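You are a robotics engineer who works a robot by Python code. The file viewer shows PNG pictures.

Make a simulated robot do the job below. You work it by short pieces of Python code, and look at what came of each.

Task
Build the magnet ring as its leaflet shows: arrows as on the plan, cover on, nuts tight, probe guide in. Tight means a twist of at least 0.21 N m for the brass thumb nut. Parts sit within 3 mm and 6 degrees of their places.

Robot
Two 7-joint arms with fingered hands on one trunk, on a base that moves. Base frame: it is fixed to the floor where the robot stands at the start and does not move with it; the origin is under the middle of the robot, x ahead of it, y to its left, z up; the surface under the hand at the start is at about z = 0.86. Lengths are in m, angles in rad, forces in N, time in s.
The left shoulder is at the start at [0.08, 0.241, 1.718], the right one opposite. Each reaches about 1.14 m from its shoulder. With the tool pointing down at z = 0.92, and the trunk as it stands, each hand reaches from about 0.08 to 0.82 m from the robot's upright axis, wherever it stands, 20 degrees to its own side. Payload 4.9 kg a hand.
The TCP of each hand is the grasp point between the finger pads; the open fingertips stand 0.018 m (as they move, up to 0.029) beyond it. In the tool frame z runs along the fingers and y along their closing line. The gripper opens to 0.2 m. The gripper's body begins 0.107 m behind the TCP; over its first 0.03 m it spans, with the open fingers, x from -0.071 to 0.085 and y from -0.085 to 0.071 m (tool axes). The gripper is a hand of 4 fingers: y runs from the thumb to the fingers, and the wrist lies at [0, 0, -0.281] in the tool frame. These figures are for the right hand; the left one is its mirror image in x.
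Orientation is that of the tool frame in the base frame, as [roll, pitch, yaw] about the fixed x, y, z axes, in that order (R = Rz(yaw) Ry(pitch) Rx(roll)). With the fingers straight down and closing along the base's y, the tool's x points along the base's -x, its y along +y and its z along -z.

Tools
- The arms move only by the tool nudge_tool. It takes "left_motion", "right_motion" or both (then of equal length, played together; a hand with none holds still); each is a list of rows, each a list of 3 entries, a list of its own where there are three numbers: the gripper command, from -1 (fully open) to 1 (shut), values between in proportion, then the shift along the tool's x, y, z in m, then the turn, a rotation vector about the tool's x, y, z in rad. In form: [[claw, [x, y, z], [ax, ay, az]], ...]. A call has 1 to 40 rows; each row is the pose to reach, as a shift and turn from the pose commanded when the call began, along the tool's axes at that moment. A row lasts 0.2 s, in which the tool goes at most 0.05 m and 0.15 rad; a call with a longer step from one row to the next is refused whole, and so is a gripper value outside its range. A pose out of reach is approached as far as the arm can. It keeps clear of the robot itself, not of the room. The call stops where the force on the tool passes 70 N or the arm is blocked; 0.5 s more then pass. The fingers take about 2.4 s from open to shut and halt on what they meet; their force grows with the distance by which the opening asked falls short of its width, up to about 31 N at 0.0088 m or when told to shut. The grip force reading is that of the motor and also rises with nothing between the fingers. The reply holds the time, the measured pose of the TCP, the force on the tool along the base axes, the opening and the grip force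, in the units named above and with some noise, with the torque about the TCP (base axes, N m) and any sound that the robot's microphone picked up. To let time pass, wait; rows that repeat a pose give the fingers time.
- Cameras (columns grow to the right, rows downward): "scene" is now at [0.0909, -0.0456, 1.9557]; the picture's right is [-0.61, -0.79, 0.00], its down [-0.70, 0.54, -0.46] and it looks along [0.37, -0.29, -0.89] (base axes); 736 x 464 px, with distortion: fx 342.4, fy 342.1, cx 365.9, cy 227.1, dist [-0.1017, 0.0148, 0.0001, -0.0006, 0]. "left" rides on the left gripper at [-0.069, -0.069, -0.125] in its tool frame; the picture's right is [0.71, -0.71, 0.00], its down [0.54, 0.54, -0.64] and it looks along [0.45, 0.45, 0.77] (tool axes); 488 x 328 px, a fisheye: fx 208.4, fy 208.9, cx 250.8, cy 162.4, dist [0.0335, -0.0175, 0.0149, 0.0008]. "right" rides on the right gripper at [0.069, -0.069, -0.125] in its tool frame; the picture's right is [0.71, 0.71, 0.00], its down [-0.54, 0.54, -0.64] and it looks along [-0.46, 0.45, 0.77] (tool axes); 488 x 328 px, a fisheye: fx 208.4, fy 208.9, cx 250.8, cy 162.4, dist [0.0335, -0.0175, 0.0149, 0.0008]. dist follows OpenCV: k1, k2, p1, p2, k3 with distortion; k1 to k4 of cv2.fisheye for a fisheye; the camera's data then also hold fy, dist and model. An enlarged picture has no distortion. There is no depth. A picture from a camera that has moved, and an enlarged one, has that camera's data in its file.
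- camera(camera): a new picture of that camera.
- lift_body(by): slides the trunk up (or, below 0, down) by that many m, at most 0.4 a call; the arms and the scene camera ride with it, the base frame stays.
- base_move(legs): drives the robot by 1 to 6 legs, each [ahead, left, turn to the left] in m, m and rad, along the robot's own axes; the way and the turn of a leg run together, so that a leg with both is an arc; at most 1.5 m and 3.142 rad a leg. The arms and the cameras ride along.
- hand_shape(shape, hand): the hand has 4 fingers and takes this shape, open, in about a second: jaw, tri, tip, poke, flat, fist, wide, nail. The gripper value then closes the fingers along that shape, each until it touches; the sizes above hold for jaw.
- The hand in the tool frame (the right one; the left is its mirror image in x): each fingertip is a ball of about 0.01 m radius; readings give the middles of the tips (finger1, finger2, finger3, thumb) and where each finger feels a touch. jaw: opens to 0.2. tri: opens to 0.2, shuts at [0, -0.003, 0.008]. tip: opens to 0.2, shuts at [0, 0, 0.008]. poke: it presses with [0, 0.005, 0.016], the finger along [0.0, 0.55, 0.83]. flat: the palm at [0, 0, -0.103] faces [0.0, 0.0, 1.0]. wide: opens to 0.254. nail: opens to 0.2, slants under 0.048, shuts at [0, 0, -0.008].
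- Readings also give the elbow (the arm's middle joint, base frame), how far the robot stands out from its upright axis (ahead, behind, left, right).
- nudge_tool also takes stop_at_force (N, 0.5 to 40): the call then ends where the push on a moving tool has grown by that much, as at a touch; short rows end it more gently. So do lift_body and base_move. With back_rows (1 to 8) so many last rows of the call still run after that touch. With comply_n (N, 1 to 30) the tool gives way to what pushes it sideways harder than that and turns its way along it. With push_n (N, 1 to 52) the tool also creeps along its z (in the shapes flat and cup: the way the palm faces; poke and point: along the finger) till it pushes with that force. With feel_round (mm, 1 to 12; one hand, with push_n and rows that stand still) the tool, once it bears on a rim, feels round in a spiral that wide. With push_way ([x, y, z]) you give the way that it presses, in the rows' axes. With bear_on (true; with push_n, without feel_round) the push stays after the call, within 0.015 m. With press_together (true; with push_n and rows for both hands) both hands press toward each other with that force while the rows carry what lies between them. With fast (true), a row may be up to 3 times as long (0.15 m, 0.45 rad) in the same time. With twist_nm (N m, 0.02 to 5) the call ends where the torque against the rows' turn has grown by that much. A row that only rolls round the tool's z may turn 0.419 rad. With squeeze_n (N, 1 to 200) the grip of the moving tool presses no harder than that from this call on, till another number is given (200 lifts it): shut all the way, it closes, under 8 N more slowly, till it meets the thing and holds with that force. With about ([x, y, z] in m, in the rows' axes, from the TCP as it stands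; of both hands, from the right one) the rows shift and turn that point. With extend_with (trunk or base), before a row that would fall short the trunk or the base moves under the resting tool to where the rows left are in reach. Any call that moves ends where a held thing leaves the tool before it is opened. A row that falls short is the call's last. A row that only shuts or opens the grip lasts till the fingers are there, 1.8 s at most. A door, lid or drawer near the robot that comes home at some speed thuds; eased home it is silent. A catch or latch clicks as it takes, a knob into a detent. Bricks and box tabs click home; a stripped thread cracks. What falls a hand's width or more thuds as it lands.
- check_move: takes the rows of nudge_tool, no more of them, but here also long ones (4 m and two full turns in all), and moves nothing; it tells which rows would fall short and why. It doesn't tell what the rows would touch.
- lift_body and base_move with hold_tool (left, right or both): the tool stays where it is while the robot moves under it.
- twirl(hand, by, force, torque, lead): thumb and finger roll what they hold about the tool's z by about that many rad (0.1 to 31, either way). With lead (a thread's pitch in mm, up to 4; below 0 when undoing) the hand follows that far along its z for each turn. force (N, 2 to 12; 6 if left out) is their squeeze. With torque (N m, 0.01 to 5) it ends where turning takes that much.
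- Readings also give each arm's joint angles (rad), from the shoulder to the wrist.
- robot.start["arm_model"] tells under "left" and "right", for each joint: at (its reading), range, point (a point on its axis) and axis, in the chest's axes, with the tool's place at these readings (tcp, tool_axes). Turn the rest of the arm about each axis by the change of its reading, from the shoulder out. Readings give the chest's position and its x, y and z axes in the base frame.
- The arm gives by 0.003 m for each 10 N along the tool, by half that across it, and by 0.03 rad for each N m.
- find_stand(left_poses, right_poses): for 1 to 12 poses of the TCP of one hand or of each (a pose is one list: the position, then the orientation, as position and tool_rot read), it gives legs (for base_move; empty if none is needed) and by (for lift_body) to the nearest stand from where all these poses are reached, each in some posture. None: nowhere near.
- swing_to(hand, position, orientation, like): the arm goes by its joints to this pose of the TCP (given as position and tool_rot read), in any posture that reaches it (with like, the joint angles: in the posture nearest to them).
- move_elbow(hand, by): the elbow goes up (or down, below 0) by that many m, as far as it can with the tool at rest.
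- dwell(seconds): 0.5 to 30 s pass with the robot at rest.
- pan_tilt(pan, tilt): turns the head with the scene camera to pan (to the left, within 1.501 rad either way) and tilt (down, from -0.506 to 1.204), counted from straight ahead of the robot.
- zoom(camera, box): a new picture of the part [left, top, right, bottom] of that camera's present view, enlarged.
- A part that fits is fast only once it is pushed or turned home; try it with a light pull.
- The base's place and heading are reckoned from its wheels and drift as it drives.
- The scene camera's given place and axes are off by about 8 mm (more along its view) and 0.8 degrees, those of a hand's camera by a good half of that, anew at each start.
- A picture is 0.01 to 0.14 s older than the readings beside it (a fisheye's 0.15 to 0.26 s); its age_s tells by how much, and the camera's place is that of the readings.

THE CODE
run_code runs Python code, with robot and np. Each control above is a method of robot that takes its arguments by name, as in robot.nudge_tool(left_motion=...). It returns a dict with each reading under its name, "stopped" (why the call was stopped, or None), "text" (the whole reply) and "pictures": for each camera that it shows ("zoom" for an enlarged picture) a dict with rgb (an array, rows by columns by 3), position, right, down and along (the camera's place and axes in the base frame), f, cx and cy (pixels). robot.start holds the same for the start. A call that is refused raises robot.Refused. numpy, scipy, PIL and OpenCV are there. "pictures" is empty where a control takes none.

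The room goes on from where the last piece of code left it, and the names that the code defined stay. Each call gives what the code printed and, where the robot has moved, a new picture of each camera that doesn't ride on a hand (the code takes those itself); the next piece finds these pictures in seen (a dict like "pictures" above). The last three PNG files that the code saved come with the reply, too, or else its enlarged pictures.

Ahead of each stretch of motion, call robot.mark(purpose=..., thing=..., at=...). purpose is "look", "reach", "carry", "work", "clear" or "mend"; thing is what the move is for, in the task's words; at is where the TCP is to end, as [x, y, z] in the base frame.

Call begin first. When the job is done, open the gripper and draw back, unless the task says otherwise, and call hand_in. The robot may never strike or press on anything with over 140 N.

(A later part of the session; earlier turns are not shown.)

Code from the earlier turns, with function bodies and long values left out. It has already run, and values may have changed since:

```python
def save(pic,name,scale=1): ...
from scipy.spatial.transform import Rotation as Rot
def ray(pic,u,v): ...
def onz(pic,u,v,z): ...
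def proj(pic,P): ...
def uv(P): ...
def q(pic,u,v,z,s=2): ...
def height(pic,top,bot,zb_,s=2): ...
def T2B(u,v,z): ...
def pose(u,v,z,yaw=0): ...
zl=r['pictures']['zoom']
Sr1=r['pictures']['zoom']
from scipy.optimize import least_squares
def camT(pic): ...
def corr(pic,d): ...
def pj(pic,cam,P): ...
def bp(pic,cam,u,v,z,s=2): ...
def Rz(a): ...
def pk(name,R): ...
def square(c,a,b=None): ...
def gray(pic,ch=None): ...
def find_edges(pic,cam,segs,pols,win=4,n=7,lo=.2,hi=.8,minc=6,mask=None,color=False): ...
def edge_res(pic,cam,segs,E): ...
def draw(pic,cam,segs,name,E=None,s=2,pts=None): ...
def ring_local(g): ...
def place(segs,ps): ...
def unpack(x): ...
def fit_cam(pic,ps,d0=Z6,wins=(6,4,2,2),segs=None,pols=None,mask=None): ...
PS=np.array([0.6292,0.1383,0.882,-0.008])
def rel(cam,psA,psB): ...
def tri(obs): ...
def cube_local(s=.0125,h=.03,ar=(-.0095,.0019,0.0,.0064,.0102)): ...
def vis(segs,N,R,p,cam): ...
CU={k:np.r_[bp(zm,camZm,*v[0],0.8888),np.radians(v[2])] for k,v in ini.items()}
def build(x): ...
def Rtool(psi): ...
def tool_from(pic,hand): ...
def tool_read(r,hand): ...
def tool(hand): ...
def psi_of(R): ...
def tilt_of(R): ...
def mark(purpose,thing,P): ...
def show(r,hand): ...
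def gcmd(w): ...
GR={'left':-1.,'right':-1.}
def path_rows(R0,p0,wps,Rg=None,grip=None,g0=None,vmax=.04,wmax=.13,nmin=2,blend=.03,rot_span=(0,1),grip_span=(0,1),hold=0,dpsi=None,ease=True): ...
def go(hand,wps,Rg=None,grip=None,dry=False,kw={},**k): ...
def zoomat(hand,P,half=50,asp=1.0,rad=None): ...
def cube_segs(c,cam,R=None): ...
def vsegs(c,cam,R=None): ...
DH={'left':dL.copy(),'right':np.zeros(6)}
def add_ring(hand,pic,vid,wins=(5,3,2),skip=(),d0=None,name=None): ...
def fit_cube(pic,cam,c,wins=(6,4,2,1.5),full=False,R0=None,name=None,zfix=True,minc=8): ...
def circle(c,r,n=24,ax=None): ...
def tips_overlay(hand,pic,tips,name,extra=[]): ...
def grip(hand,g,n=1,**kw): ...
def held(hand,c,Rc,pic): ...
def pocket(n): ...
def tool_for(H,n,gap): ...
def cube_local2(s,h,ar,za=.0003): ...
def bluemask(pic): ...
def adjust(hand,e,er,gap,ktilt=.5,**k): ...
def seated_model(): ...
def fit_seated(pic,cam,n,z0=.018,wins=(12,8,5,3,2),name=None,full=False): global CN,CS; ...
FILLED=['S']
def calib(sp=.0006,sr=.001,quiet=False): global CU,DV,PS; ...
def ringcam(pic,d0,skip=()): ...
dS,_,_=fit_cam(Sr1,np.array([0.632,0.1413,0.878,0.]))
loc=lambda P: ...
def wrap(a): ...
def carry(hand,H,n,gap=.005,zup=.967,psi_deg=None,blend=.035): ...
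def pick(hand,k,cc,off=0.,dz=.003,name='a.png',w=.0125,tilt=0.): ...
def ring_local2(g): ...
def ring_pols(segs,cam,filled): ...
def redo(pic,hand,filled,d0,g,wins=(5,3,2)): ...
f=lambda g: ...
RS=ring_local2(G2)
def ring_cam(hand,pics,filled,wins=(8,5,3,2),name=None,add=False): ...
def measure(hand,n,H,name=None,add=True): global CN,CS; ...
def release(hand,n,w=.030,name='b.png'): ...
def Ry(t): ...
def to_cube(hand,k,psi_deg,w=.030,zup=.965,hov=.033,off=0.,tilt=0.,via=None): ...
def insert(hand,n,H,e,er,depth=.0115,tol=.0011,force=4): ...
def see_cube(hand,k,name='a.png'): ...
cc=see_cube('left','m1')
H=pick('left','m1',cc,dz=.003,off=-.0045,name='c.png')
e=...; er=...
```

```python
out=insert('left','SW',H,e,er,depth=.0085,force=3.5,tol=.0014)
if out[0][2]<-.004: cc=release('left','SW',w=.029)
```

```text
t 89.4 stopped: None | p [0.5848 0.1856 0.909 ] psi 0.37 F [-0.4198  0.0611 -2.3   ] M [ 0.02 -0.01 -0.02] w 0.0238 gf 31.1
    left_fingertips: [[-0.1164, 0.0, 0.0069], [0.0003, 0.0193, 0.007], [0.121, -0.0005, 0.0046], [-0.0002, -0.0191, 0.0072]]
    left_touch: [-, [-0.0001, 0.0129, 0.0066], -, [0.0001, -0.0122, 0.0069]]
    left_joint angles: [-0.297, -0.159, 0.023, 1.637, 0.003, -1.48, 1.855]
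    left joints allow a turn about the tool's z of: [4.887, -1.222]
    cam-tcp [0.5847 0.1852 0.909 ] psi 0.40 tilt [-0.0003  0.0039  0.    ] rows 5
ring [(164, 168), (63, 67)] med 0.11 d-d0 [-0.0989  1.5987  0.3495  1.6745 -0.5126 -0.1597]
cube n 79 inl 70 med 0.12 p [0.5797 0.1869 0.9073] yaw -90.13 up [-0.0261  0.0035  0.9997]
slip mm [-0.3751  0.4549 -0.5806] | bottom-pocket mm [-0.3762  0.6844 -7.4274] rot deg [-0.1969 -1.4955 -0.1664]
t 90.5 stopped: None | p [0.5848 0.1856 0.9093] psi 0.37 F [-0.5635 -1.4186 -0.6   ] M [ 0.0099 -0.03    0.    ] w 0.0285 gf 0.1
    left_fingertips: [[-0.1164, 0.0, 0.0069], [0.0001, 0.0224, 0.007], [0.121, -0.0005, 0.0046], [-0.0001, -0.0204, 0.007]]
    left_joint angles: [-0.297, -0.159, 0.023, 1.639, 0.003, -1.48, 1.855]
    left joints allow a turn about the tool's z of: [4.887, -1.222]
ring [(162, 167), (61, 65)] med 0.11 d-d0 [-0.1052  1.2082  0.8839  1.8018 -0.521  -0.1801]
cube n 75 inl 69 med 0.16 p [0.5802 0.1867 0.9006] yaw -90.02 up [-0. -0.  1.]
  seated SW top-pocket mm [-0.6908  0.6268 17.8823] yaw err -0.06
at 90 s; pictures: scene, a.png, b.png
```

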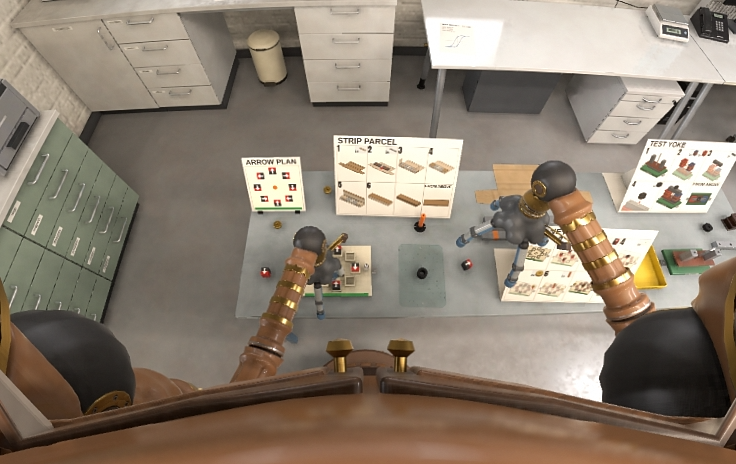

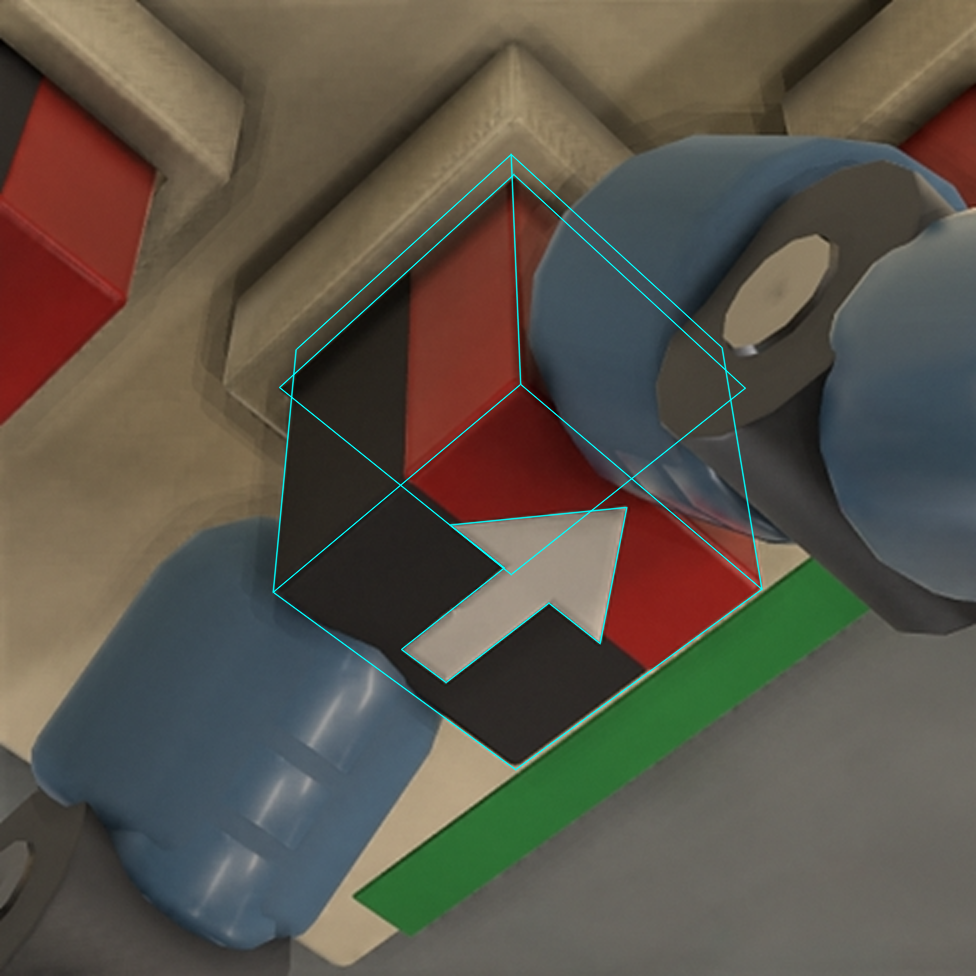

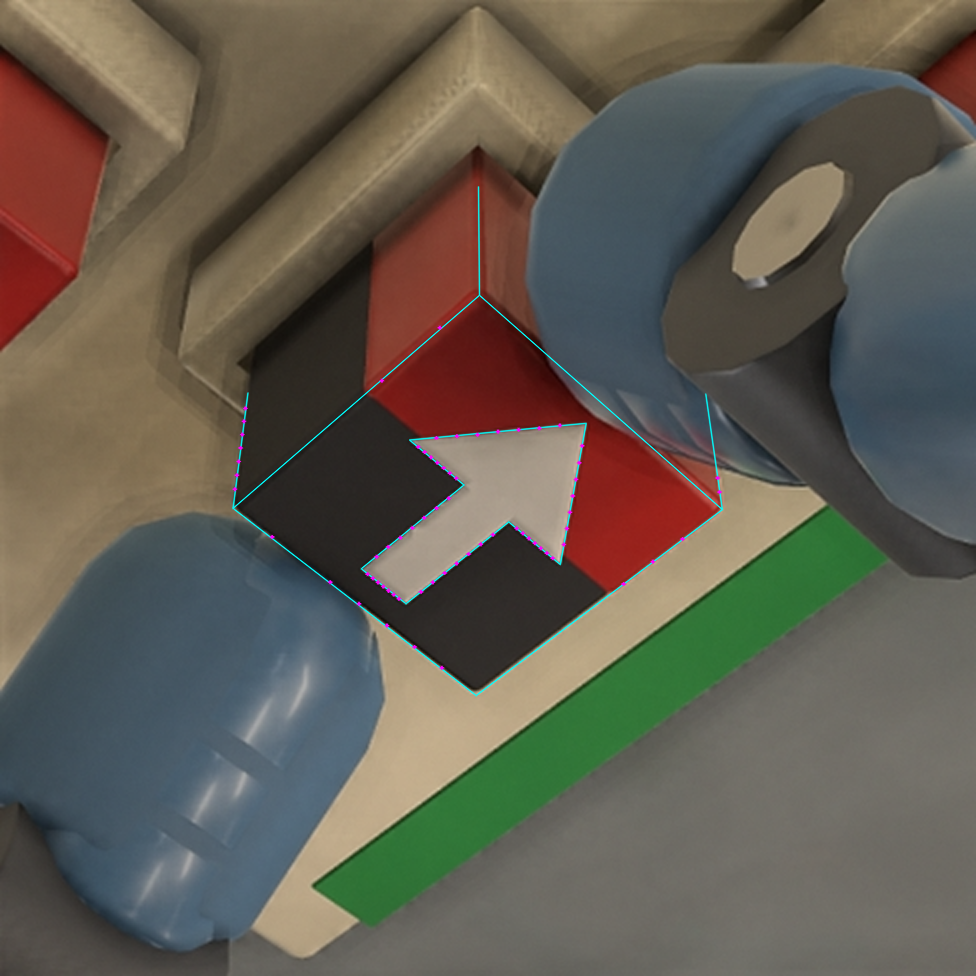

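```python
r=to_cube('left','m2',3,w=.033,off=.005,zup=.968)
cc=see_cube('left','m2',name='c.png')
if np.abs(cc-CU['m2'])[:2].max()<.004:
    H=pick('left','m2',cc,dz=.0035,off=.005,name='c.png')
    if H is not None:
        r=carry('left',H,'SE',gap=.004,psi_deg=-90,zup=.97)
        e,er,et=measure('left','SE',H,name='a.png')
```

```text
t 92.8 stopped: None | p [0.6075 0.3845 0.9235] psi 3.86 F [-0.2404 -0.1794 -0.6   ] M [ 0.016  0.012 -0.01 ] w 0.0335 gf 0.0
    left_fingertips: [[-0.146, -0.0002, -0.0129], [-0.0006, 0.0263, 0.0082], [0.1459, 0.0005, -0.0148], [0.0001, -0.0264, 0.0082]]
    left_joint angles: [-0.094, -0.126, 0.298, 1.637, 0.037, -1.515, 1.438]
    left joints allow a turn about the tool's z of: [4.538, -1.571]
    cam-tcp [0.6075 0.3846 0.9237] psi 3.83 tilt [ 0.0017 -0.0001  0.    ] rows 11
cube n 90 inl 64 med 0.34 p [0.6139 0.383  0.8909] yaw -177.49 up [ 0. -0.  1.]
cube n 86 inl 80 med 0.13 p [0.6133 0.3837 0.8893] yaw -177.28 up [-0. -0.  1.]
moved mm [   -0.2021    -0.7937    -1.6309 -6296.6722]
t 94.5 stopped: None | p [0.6096 0.3832 0.8936] psi 2.83 F [-0.4389  0.4211 -1.    ] M [-0.002 -0.014  0.01 ] w 0.0335 gf 0.0
    left_fingertips: [[-0.146, -0.0002, -0.0129], [-0.0006, 0.0263, 0.0082], [0.1459, 0.0005, -0.0148], [0.0001, -0.0264, 0.0082]]
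    left_joint angles: [-0.093, -0.11, 0.298, 1.546, 0.037, -1.445, 1.414]
    left joints allow a turn about the tool's z of: [4.538, -1.571]
    cam-tcp [0.6068 0.3825 0.8941] psi 2.75 tilt [-0.0042  0.0027  0.    ] rows 4
t 95.8 stopped: None | p [0.6096 0.3832 0.8935] psi 2.83 F [-0.5012 -0.4987  0.3   ] M [-0.0039  0.022  -0.01  ] w 0.0227 gf 30.5
    left_fingertips: [[-0.1311, 0.0004, -0.0002], [0.0001, 0.019, 0.0074], [0.131, 0.0011, -0.001], [0.0007, -0.0188, 0.0068]]
    left_touch: [-, [-0.001, 0.0125, 0.007], -, [-0.0005, -0.0117, 0.0062]]
    left_joint angles: [-0.093, -0.11, 0.298, 1.546, 0.038, -1.443, 1.414]
    left joints allow a turn about the tool's z of: [4.538, -1.571]
cube n 62 inl 53 med 0.22 p [0.6128 0.3824 0.8935] yaw -177.57 up [ 0. -0.  1.]
in hand mm [-6.0242 -0.3783  0.6686]
t 100.3 stopped: None | p [0.5825 0.1049 0.9191] psi -89.70 F [-0.3206 -0.2392 -0.3   ] M [0.   0.   0.02] w 0.0227 gf 30.6
    left_fingertips: [[-0.1227, 0.0004, 0.0039], [0.0001, 0.019, 0.0074], [0.1185, 0.0, 0.0058], [0.0007, -0.0188, 0.0068]]
    left_touch: [-, [0.0007, 0.0132, 0.0068], -, [0.0004, -0.0116, 0.0068]]
    left_joint angles: [-0.511, -0.103, 0.04, 1.606, 0.003, -1.501, 0.48]
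    left joints allow a turn about the tool's z of: [3.491, -2.443]
    cam-tcp [0.5817 0.1049 0.918 ] psi -89.61 tilt [0.0006 0.0019 0.    ] rows 22
ring [(140, 142), (106, 109)] med 0.15 d-d0 [-0.344  -0.2665 -0.2043 -0.3656  0.4795  0.3424]
cube n 81 inl 75 med 0.19 p [0.5821 0.0991 0.9158] yaw 90.29 up [ 0.0063 -0.0258  0.9996]
slip mm [ 0.744   0.6305 -1.5061] | bottom-pocket mm [0.8824 1.4764 1.1367] rot deg [1.4782 0.3589 0.2568]
at 100 s; pictures: scene, c.png, b.png, a.png
```

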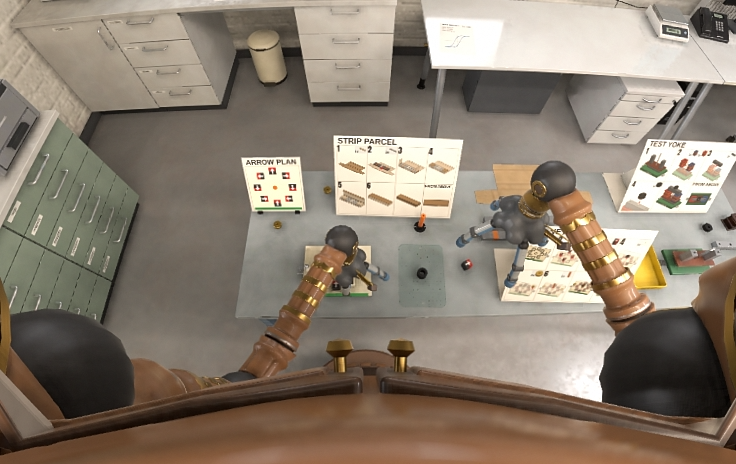

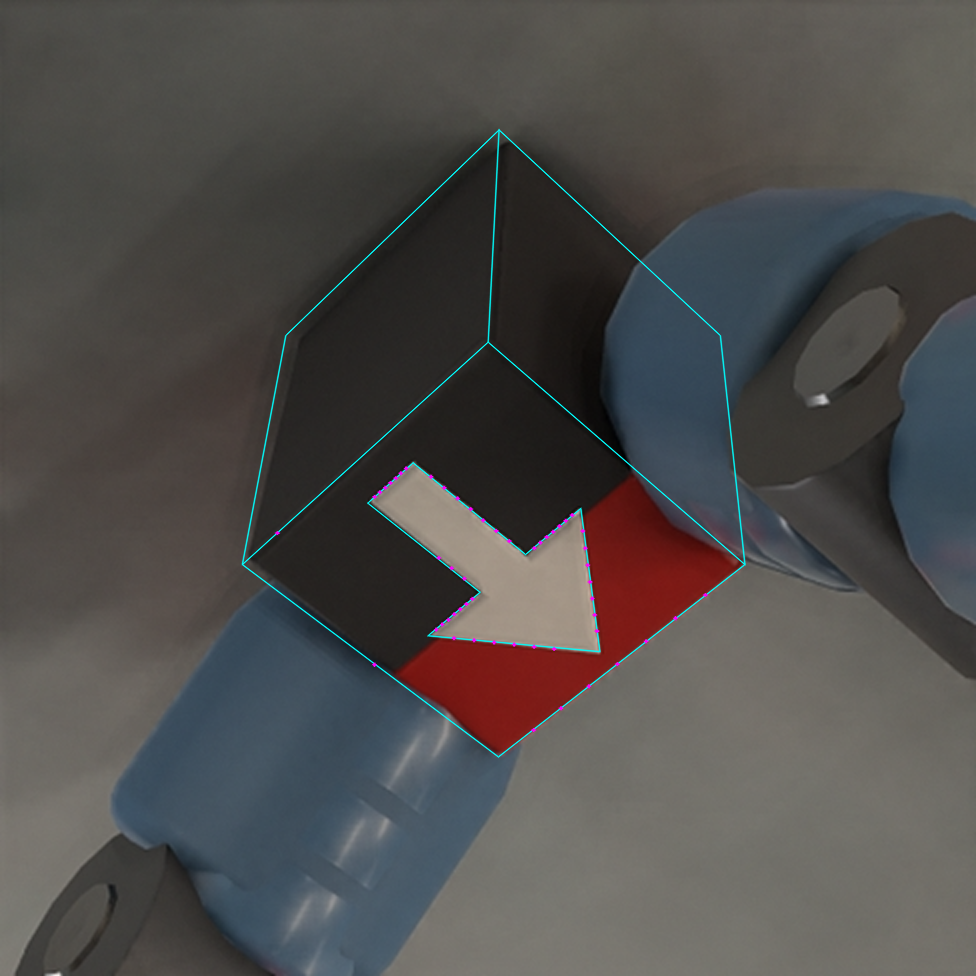

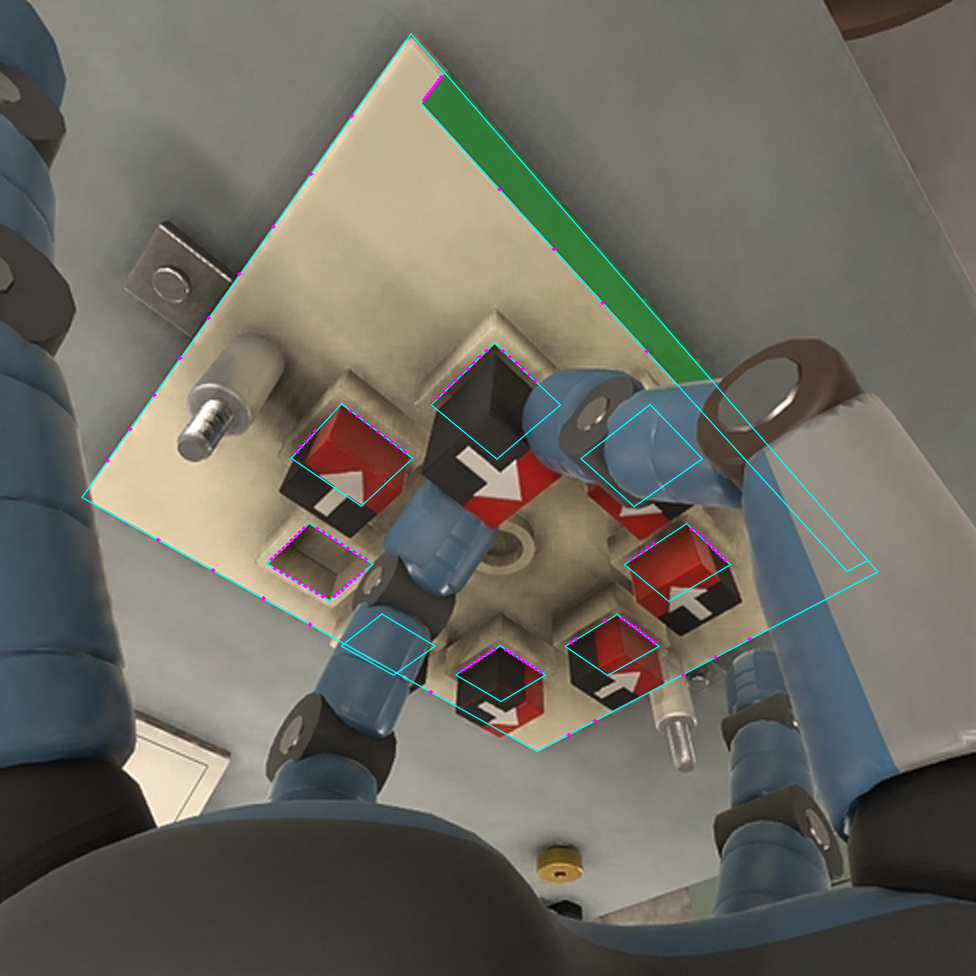

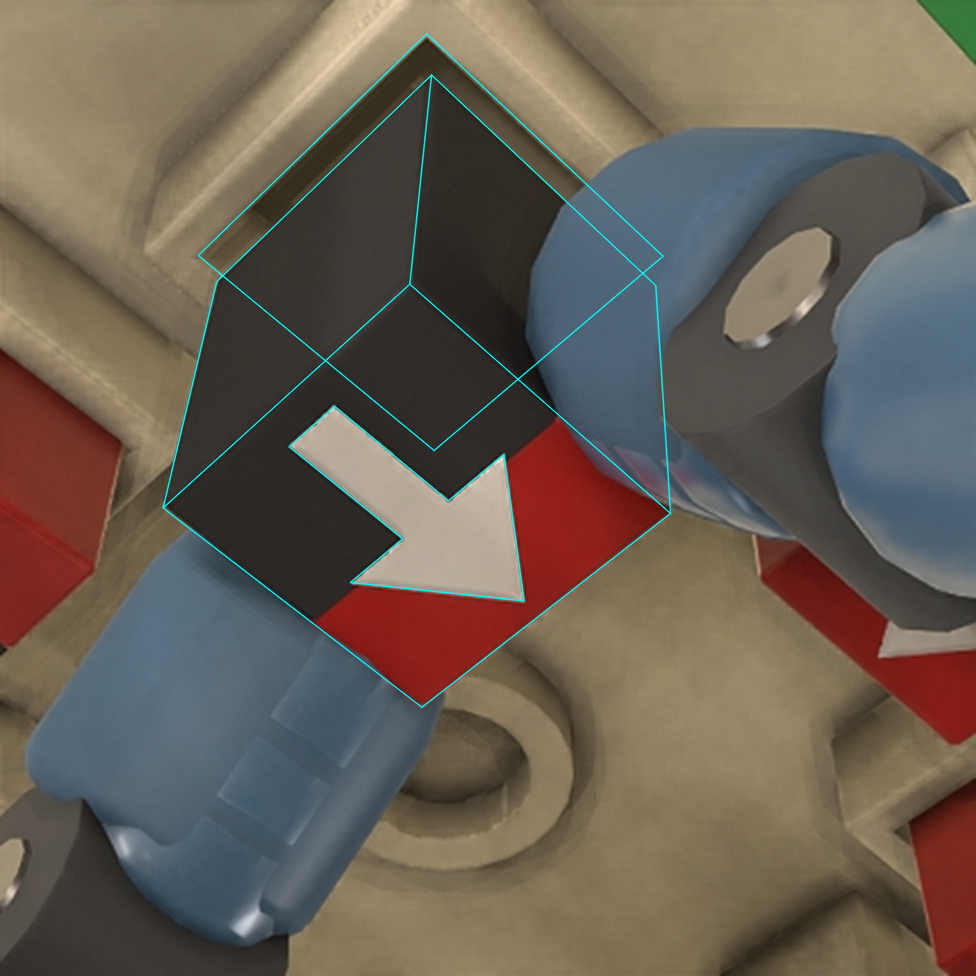

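```python
def rows_abs(hand,pts,Rg=None,g=None):
    R0,p0=tool(hand); Rg=R0 if Rg is None else Rg; g=GR[hand] if g is None else g
    rv=[float(a) for a in Rot.from_matrix(R0.T@Rg).as_rotvec()]
    return [[float(g),[float(a) for a in R0.T@(np.array(p)-p0)],rv] for p in pts]
def insert2(hand,n,H,e,er,depth=.009,force=3.5):
    Rt,pt=tool(hand); xy=pt[:2]-.9*e[:2]; z0=pt[2]-e[2]
    zs=[min(pt[2],z0+.0025),min(pt[2],z0+.001),z0-.001,z0-.0035,z0-.0065,z0-depth]
    r=robot.nudge_tool(**{hand+'_motion':rows_abs(hand,[np.r_[xy,z_] for z_ in zs],Rz(-er[2])@Rt)},stop_at_force=force); show(r,hand)
    return measure(hand,n,H,name='a.png',add=False)
out=insert2('left','SE',H,e,er)
if out[0][2]<-.004: cc=release('left','SE',w=.029)
```

```text
t 101.9 stopped: None | p [0.5813 0.1038 0.9081] psi -90.10 F [-0.2583  0.6806 -0.5   ] M [-0.006  0.008  0.   ] w 0.0227 gf 31.3
    left_fingertips: [[-0.1227, 0.0004, 0.0039], [0.0001, 0.019, 0.0074], [0.1185, 0.0, 0.0058], [0.0007, -0.0188, 0.0068]]
    left_touch: [-, [-0.0003, 0.0136, 0.0073], -, [-0.0008, -0.0118, 0.0068]]
    left_joint angles: [-0.511, -0.098, 0.038, 1.576, 0.003, -1.478, 0.475]
    left joints allow a turn about the tool's z of: [3.491, -2.443]
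ring [(142, 143), (111, 112)] med 0.14 d-d0 [-0.6005  0.4048 -0.6131  0.6294  1.3213  0.4688]
cube n 74 inl 71 med 0.18 p [0.5811 0.0981 0.9068] yaw 89.71 up [ 0.0057 -0.0268  0.9996]
slip mm [ 0.7562  0.6213 -1.4837] | bottom-pocket mm [-0.1182  0.5097 -7.8748] rot deg [ 1.536  0.33  -0.322]
t 102.8 stopped: None | p [0.5813 0.1038 0.9077] psi -90.10 F [-0.4414 -0.5789  0.4   ] M [-0.028   0.0041  0.02  ] w 0.0287 gf 0.0
    left_fingertips: [[-0.1227, 0.0004, 0.0039], [-0.0002, 0.0222, 0.0064], [0.1185, 0.0, 0.0058], [0.0001, -0.0231, 0.0071]]
    left_joint angles: [-0.511, -0.098, 0.038, 1.574, 0.003, -1.477, 0.475]
    left joints allow a turn about the tool's z of: [3.491, -2.443]
ring [(139, 141), (109, 112)] med 0.16 d-d0 [-0.7694 -0.0154 -0.1995  0.4603  1.0543  0.2285]
cube n 64 inl 44 med 0.29 p [0.5795 0.0963 0.9065] yaw 90.02 up [-0. -0.  1.]
  seated SE top-pocket mm [-1.4682 -2.0768 23.7687] yaw err -0.02
at 103 s; pictures: scene, a.png, b.png
```

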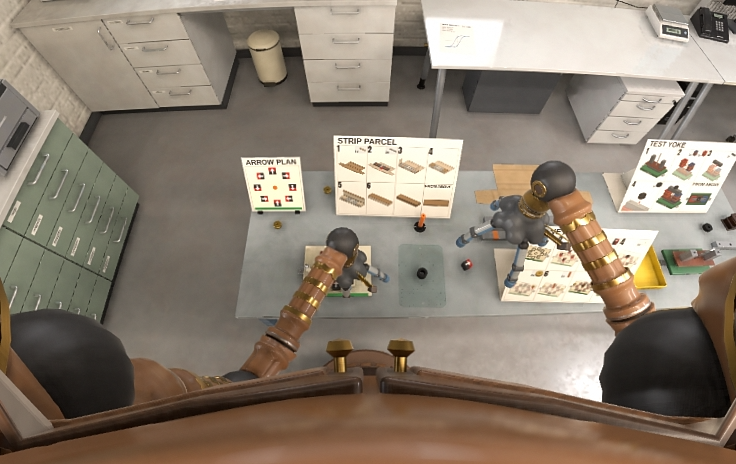

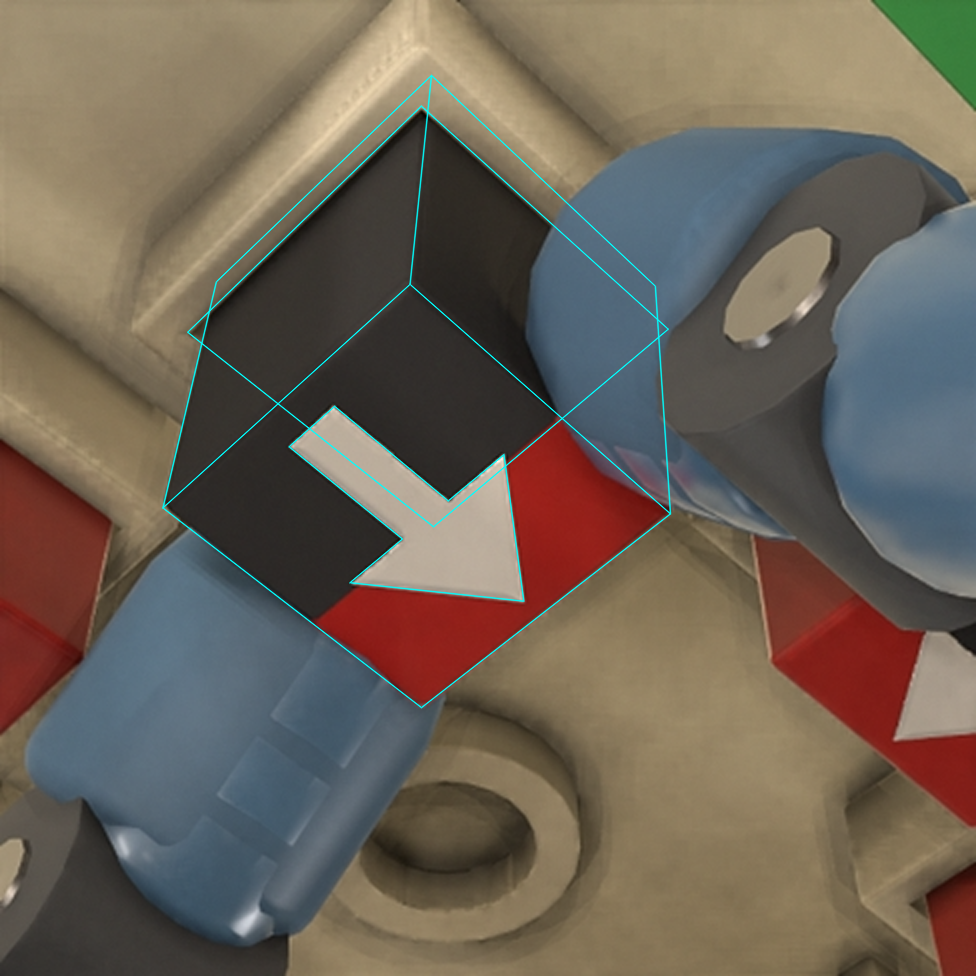

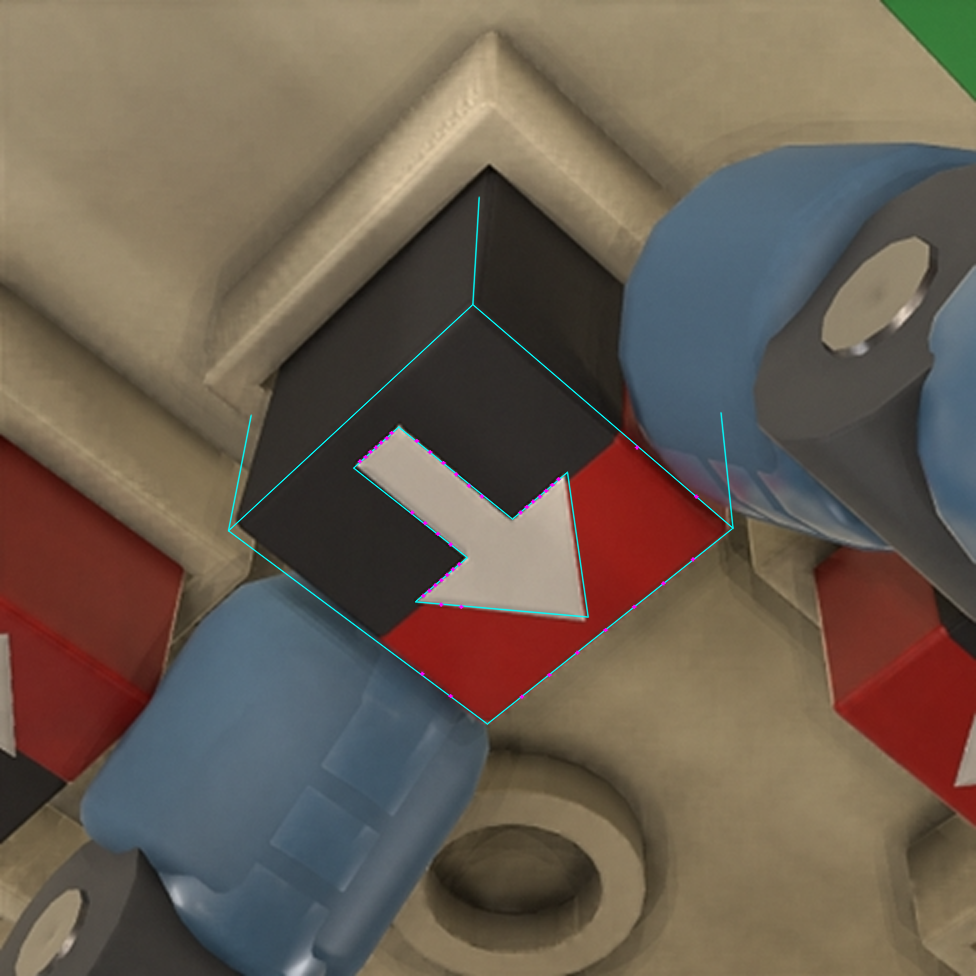

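```python
n='SE'
zr=zoomat('left',(PS[:3]+pocket(n))/2,half=105,asp=1.2); zm_=zoomat('left',pocket(n),rad=.065); d=ring_cam('left',[zr,zm_],FILLED)
z=zoomat('left',pocket(n)+[0,0,.01],rad=.035); cc=fit_seated(z,corr(z,d),n,name='a.png',full=True,z0=.021); print(z['age_s'],z['position'])
save(z,'b.png',2)
```

```text
ring [(138, 139), (109, 112)] med 0.16 d-d0 [-0.7686 -0.024  -0.1932  0.4287  1.0372  0.2056]
cube n 75 inl 71 med 0.13 p [0.5809 0.0974 0.904 ] yaw 90.02 up [ 0.0164 -0.0501  0.9986]
  seated SE top-pocket mm [-0.0952 -0.967  21.2995] yaw err -0.02
0.207 [ 0.4308 -0.2778  1.0329]
at 103 s; pictures: a.png, b.png
```

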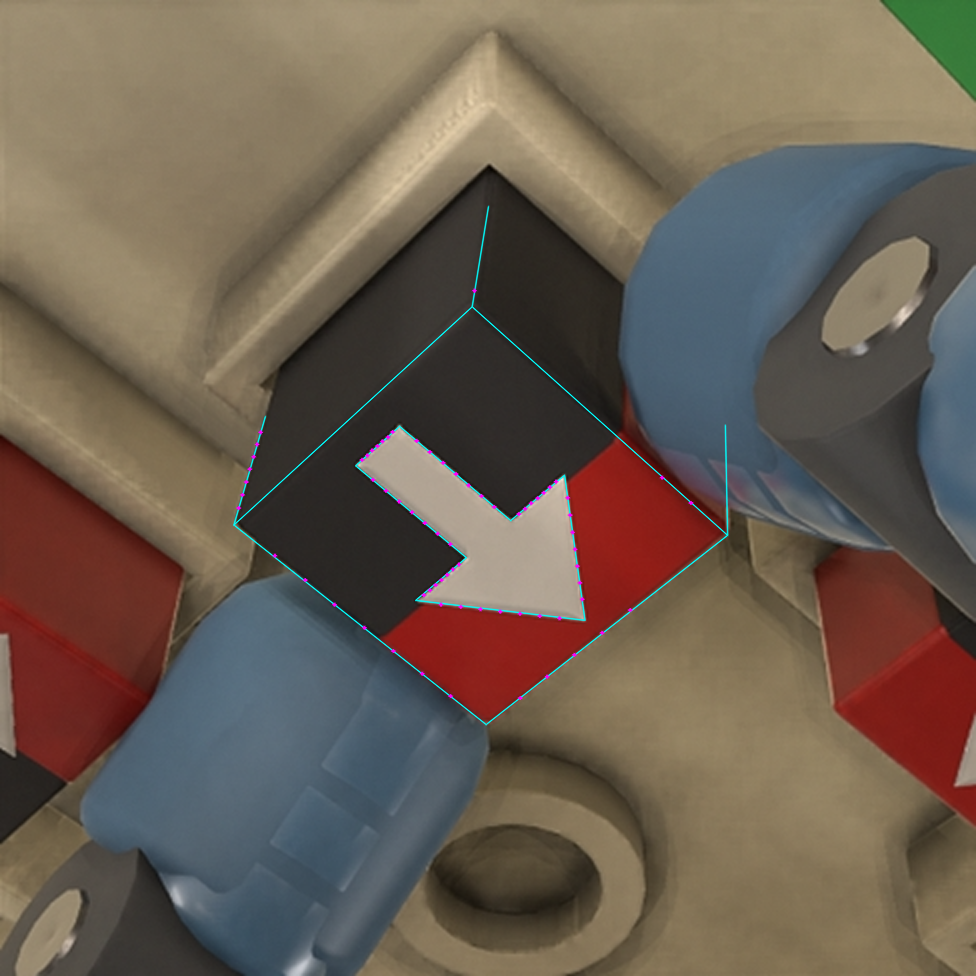

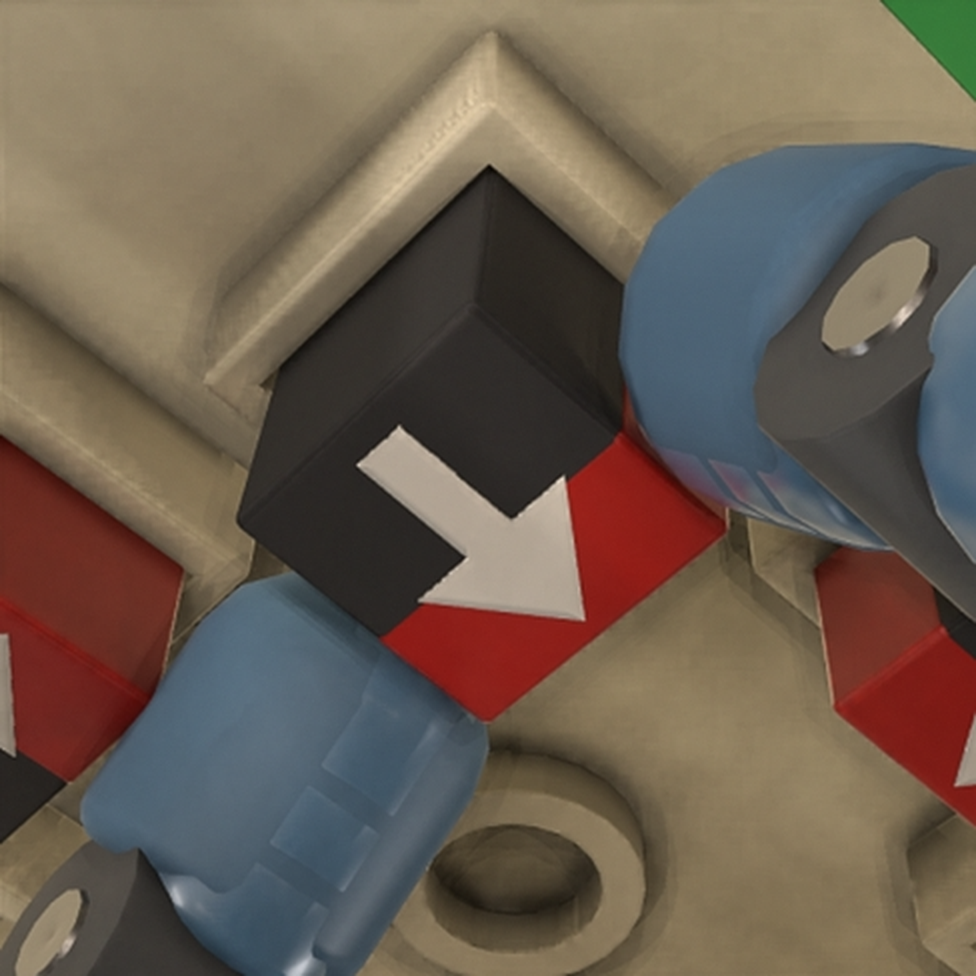

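```python
r=robot.dwell(seconds=0.5); show(r,'left')
zr=zoomat('left',(PS[:3]+pocket(n))/2,half=105,asp=1.2); zm_=zoomat('left',pocket(n),rad=.065); d=ring_cam('left',[zr,zm_],FILLED,add=True)
z=zoomat('left',pocket(n)+[0,0,.01],rad=.035); cc=fit_seated(z,corr(z,d),n,name='a.png',full=True,z0=.019)
zS=robot.zoom(camera='scene',box=[385,195,495,315])['pictures']['zoom']; save(zS,'b.png',2)
```

```text
t 103.3 stopped: None | p [0.5814 0.1038 0.9077] psi -90.10 F [-0.4821 -0.8588  0.3   ] M [-0.022  -0.0039  0.    ] w 0.0289 gf 0.0
    left_fingertips: [[-0.1227, 0.0004, 0.0039], [-0.0002, 0.0222, 0.0064], [0.1194, 0.0005, 0.0062], [0.0001, -0.0231, 0.0071]]
    left_joint angles: [-0.511, -0.098, 0.038, 1.574, 0.003, -1.477, 0.475]
ring [(140, 141), (109, 111)] med 0.15 d-d0 [-0.6014 -0.2311  0.1922  0.7162  0.8914  0.2903]
cube n 76 inl 69 med 0.16 p [0.5807 0.0981 0.9007] yaw 89.96 up [0.0109 0.0029 0.9999]
  seated SE top-pocket mm [-0.2745 -0.2665 17.9742] yaw err -0.08
at 103 s; pictures: scene, a.png, b.png
```

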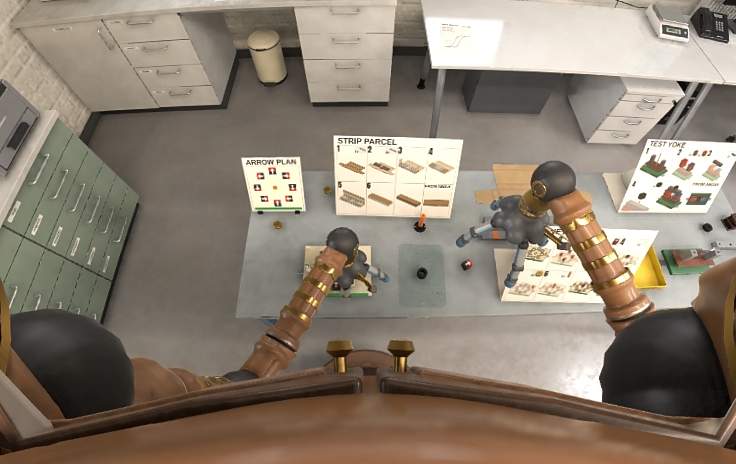

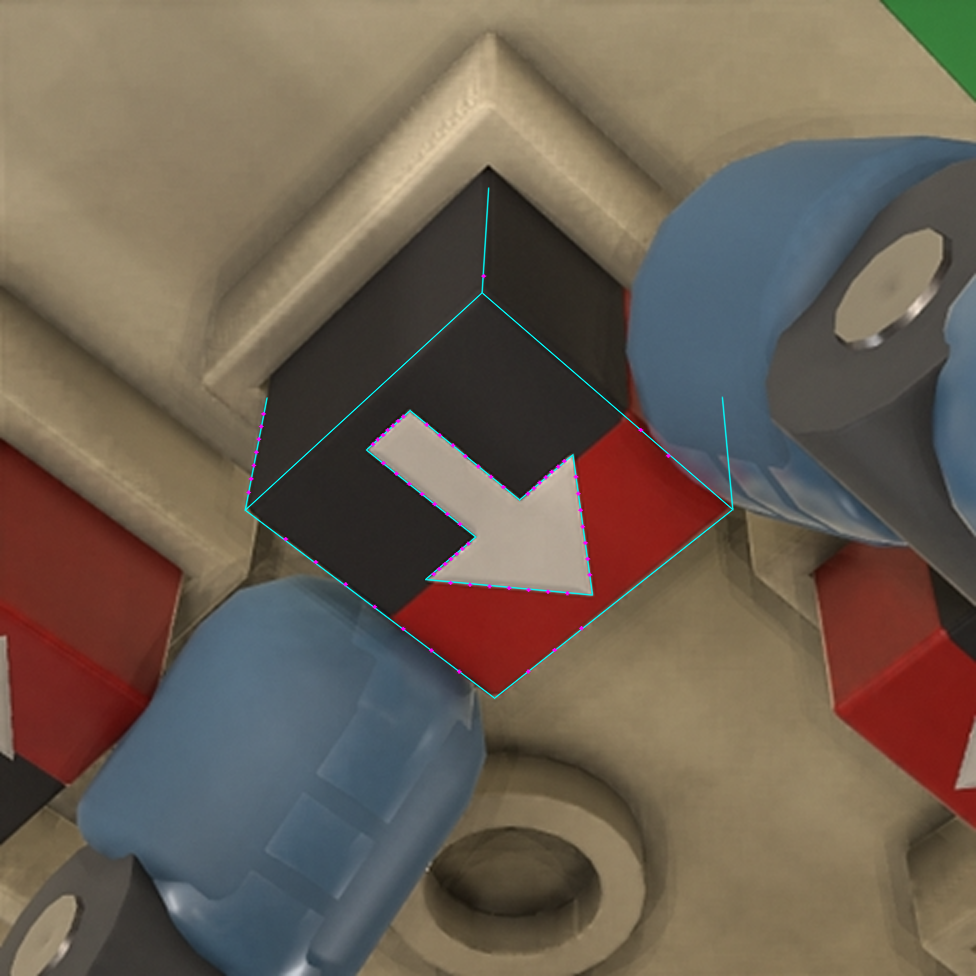

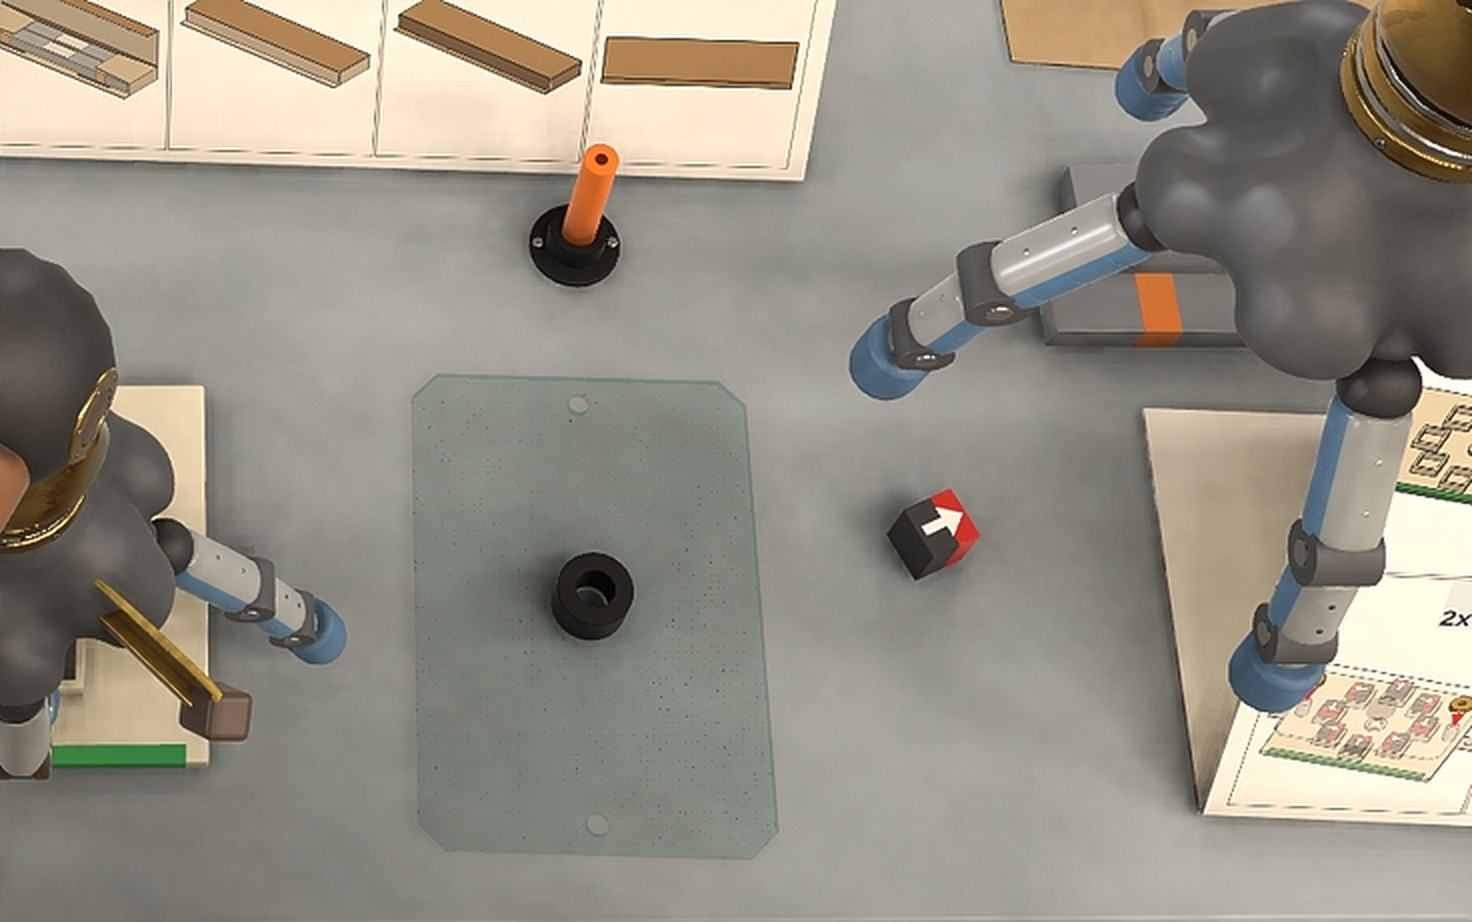

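```python
calib(quiet=True)
def scene_d(pic,filled):
    d=np.array(DS); segs=place(RS,PS)
    for win in (10,6,3,2):
        cam=corr(pic,d); E=find_edges(pic,cam,segs,ring_pols(segs,cam,filled),win=win,minc=8,n=9)
        s_=least_squares(lambda d:np.r_[edge_res(pic,corr(pic,d),segs,E),d[:3]/.008*.3,d[3:]/.01*.3],d,loss='cauchy',f_scale=.5,x_scale=1e-3); d=s_.x
    print('scene d',d*1e3,len(E),np.median(np.abs(s_.fun))); return d
Rn,pn=camT(Sr1); cS=rel(corr(Sr1,dS),np.array([0.632,0.1413,0.878,0.]),PS)
DS=np.r_[Rn.T@(cS[1]-pn),Rot.from_matrix(Rn.T@cS[0]).as_rotvec()]; print(DS*1e3)
DS=scene_d(Sr1,[])
ZTAB=PS[2]-.024; cam=corr(zS,DS)
a=bp(zS,cam,962,513,ZTAB+.032); b=bp(zS,cam,924,532,ZTAB+.032); c=np.r_[(a+b)/2,np.arctan2(*(a-b)[1::-1])]
z=robot.zoom(camera='scene',box=[445,248,490,280])['pictures']['zoom']
CU['m8'],_=fit_cube(z,corr(z,DS),c,wins=(10,6,3,2),name='a.png')
print('leaflet BL',bp(zS,cam,1203,815,ZTAB),'support back',bp(zS,cam,1145,408,ZTAB))
print('leaflet TR',bp(zl,corr(zl,DS),1397,186,1.116),'top edge',bp(zl,corr(zl,DS),470,152,1.116),'bottom',bp(zl,corr(zl,DS),88,711,ZTAB),bp(zl,corr(zl,DS),920,743,ZTAB))
print('cover holes',bp(zS,cam,578,404,ZTAB+.004),bp(zS,cam,597,824,ZTAB+.004),'hub',bp(zS,cam,595,586,ZTAB+.026))
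g0=bp(zS,cam,574,248,ZTAB+.003); print('guide stand',g0)
for z_ in (.07,.08,.09,.1): print(z_,bp(zS,cam,601,159,ZTAB+z_))
print('strips',bp(zS,cam,1047,346,ZTAB),bp(zS,cam,1070,165,ZTAB+.02))
print(tool('right')[1])
```

```text
left [ 1.7492  3.7244  1.018  -2.9043 -6.1561  3.2922] sd [0.2793 0.4718 0.5396 0.3605 1.2648 1.5373]
PS [ 0.6249  0.1423  0.8828 -0.0011] sd [0.2111 0.2176 0.6665 1.9565]
[ -2.4221  -1.8051 -19.6807  -4.4218   2.6658   1.8908]
scene d [ -1.905    1.3775 -19.415   -1.7157   2.1757   1.9505] 342 0.08330920902659836
cube n 95 inl 94 med 0.23 p [ 0.6351 -0.3011  0.8908] yaw -65.69 up [ 0. -0.  1.]
leaflet BL [ 0.5109 -0.4055  0.8588] support back [ 0.7033 -0.4146  0.8588]
leaflet TR [ 0.6441 -0.8383  1.116 ] top edge [ 0.6614 -0.4886  1.116 ] bottom [ 0.5109 -0.4058  0.8588] [ 0.4936 -0.7744  0.8588]
cover holes [ 0.7057 -0.1479  0.8628] [ 0.508  -0.1405  0.8628] hub [ 0.6086 -0.1446  0.8848]
guide stand [ 0.7879 -0.1526  0.8618]
0.07 [ 0.8002 -0.1567  0.9288]
0.08 [ 0.7947 -0.1547  0.9388]
0.09 [ 0.7893 -0.1528  0.9488]
0.1 [ 0.7838 -0.1508  0.9588]
strips [ 0.7356 -0.3737  0.8588] [ 0.8223 -0.3928  0.8788]
[ 0.5976 -0.319   1.1582]
at 103 s; pictures: a.png
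```

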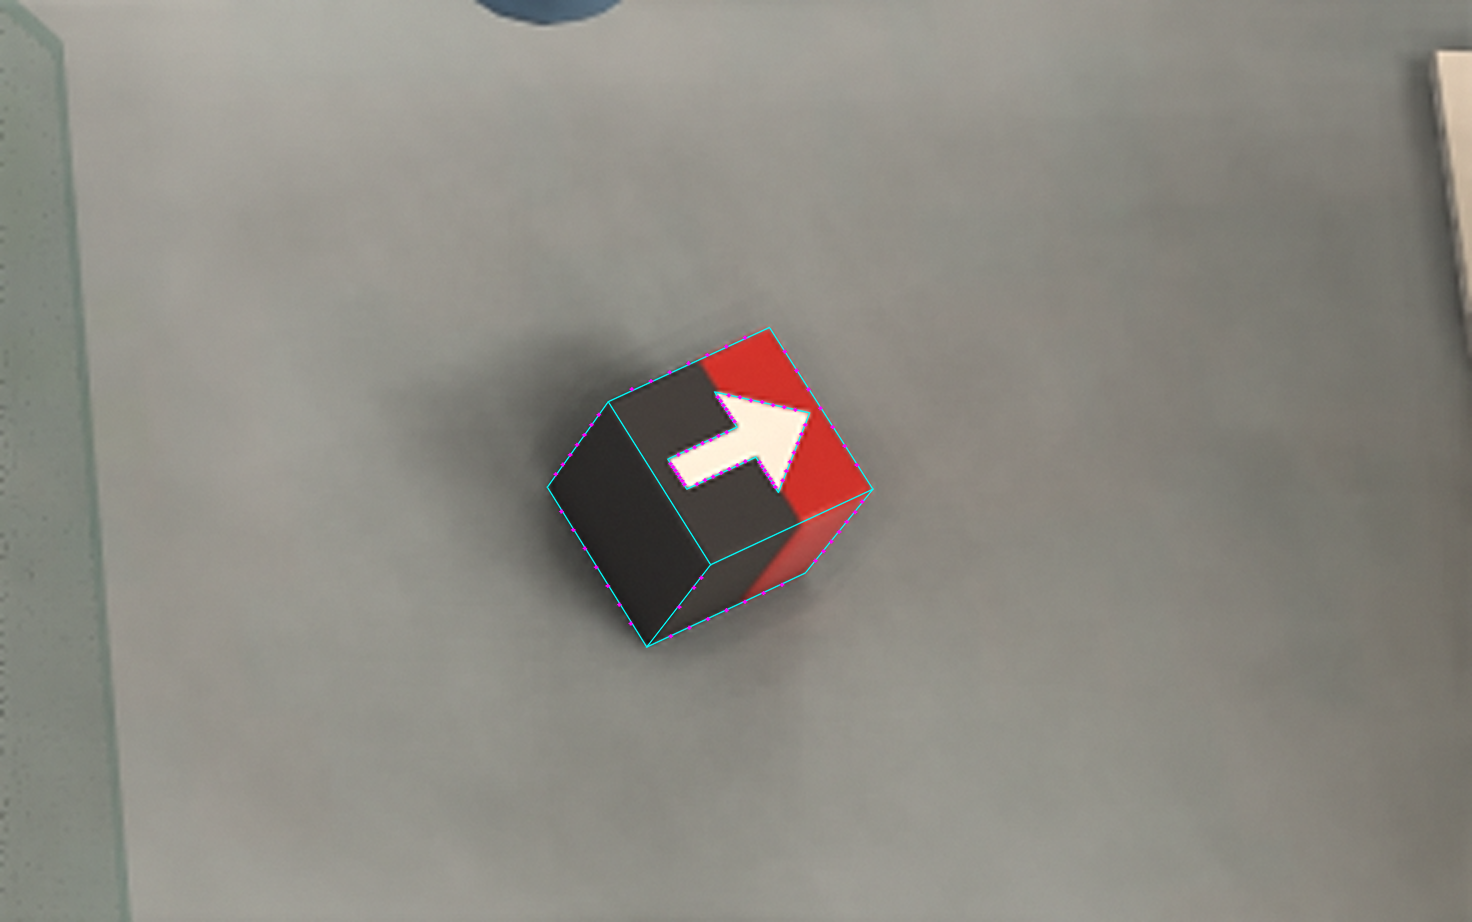

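```python
mark('reach','magnet',CU['m8'][:3])
r=robot.hand_shape(shape='tip',hand='right'); show(r,'right')
save(robot.camera(camera='right')['pictures']['right'],'a.png',2)
Rl,pl=tool('left')
zA=zoomat('right',pl+[0,0,.09],half=75); save(zA,'b.png',2)
zB=robot.zoom(camera='scene',box=[305,220,405,310])['pictures']['zoom']; save(zB,'c.png',2)
```

```text
t 104.2 stopped: None | p [ 0.5985 -0.3186  1.1576] psi -0.26 F [0.5801 0.0585 0.1   ] M [ 0.006 -0.008  0.   ] w 0.1999 gf 0.0
    right_fingertips: [[0.1418, 0.0002, -0.0105], [-0.0001, 0.1085, 0.0078], [-0.1426, -0.0002, -0.0099], [0.0, -0.11, 0.0083]]
    right_joint angles: [-1.445, -0.717, 1.255, 2.142, 0.7, -1.808, -1.091]
at 104 s; pictures: scene, a.png, b.png, c.png
```

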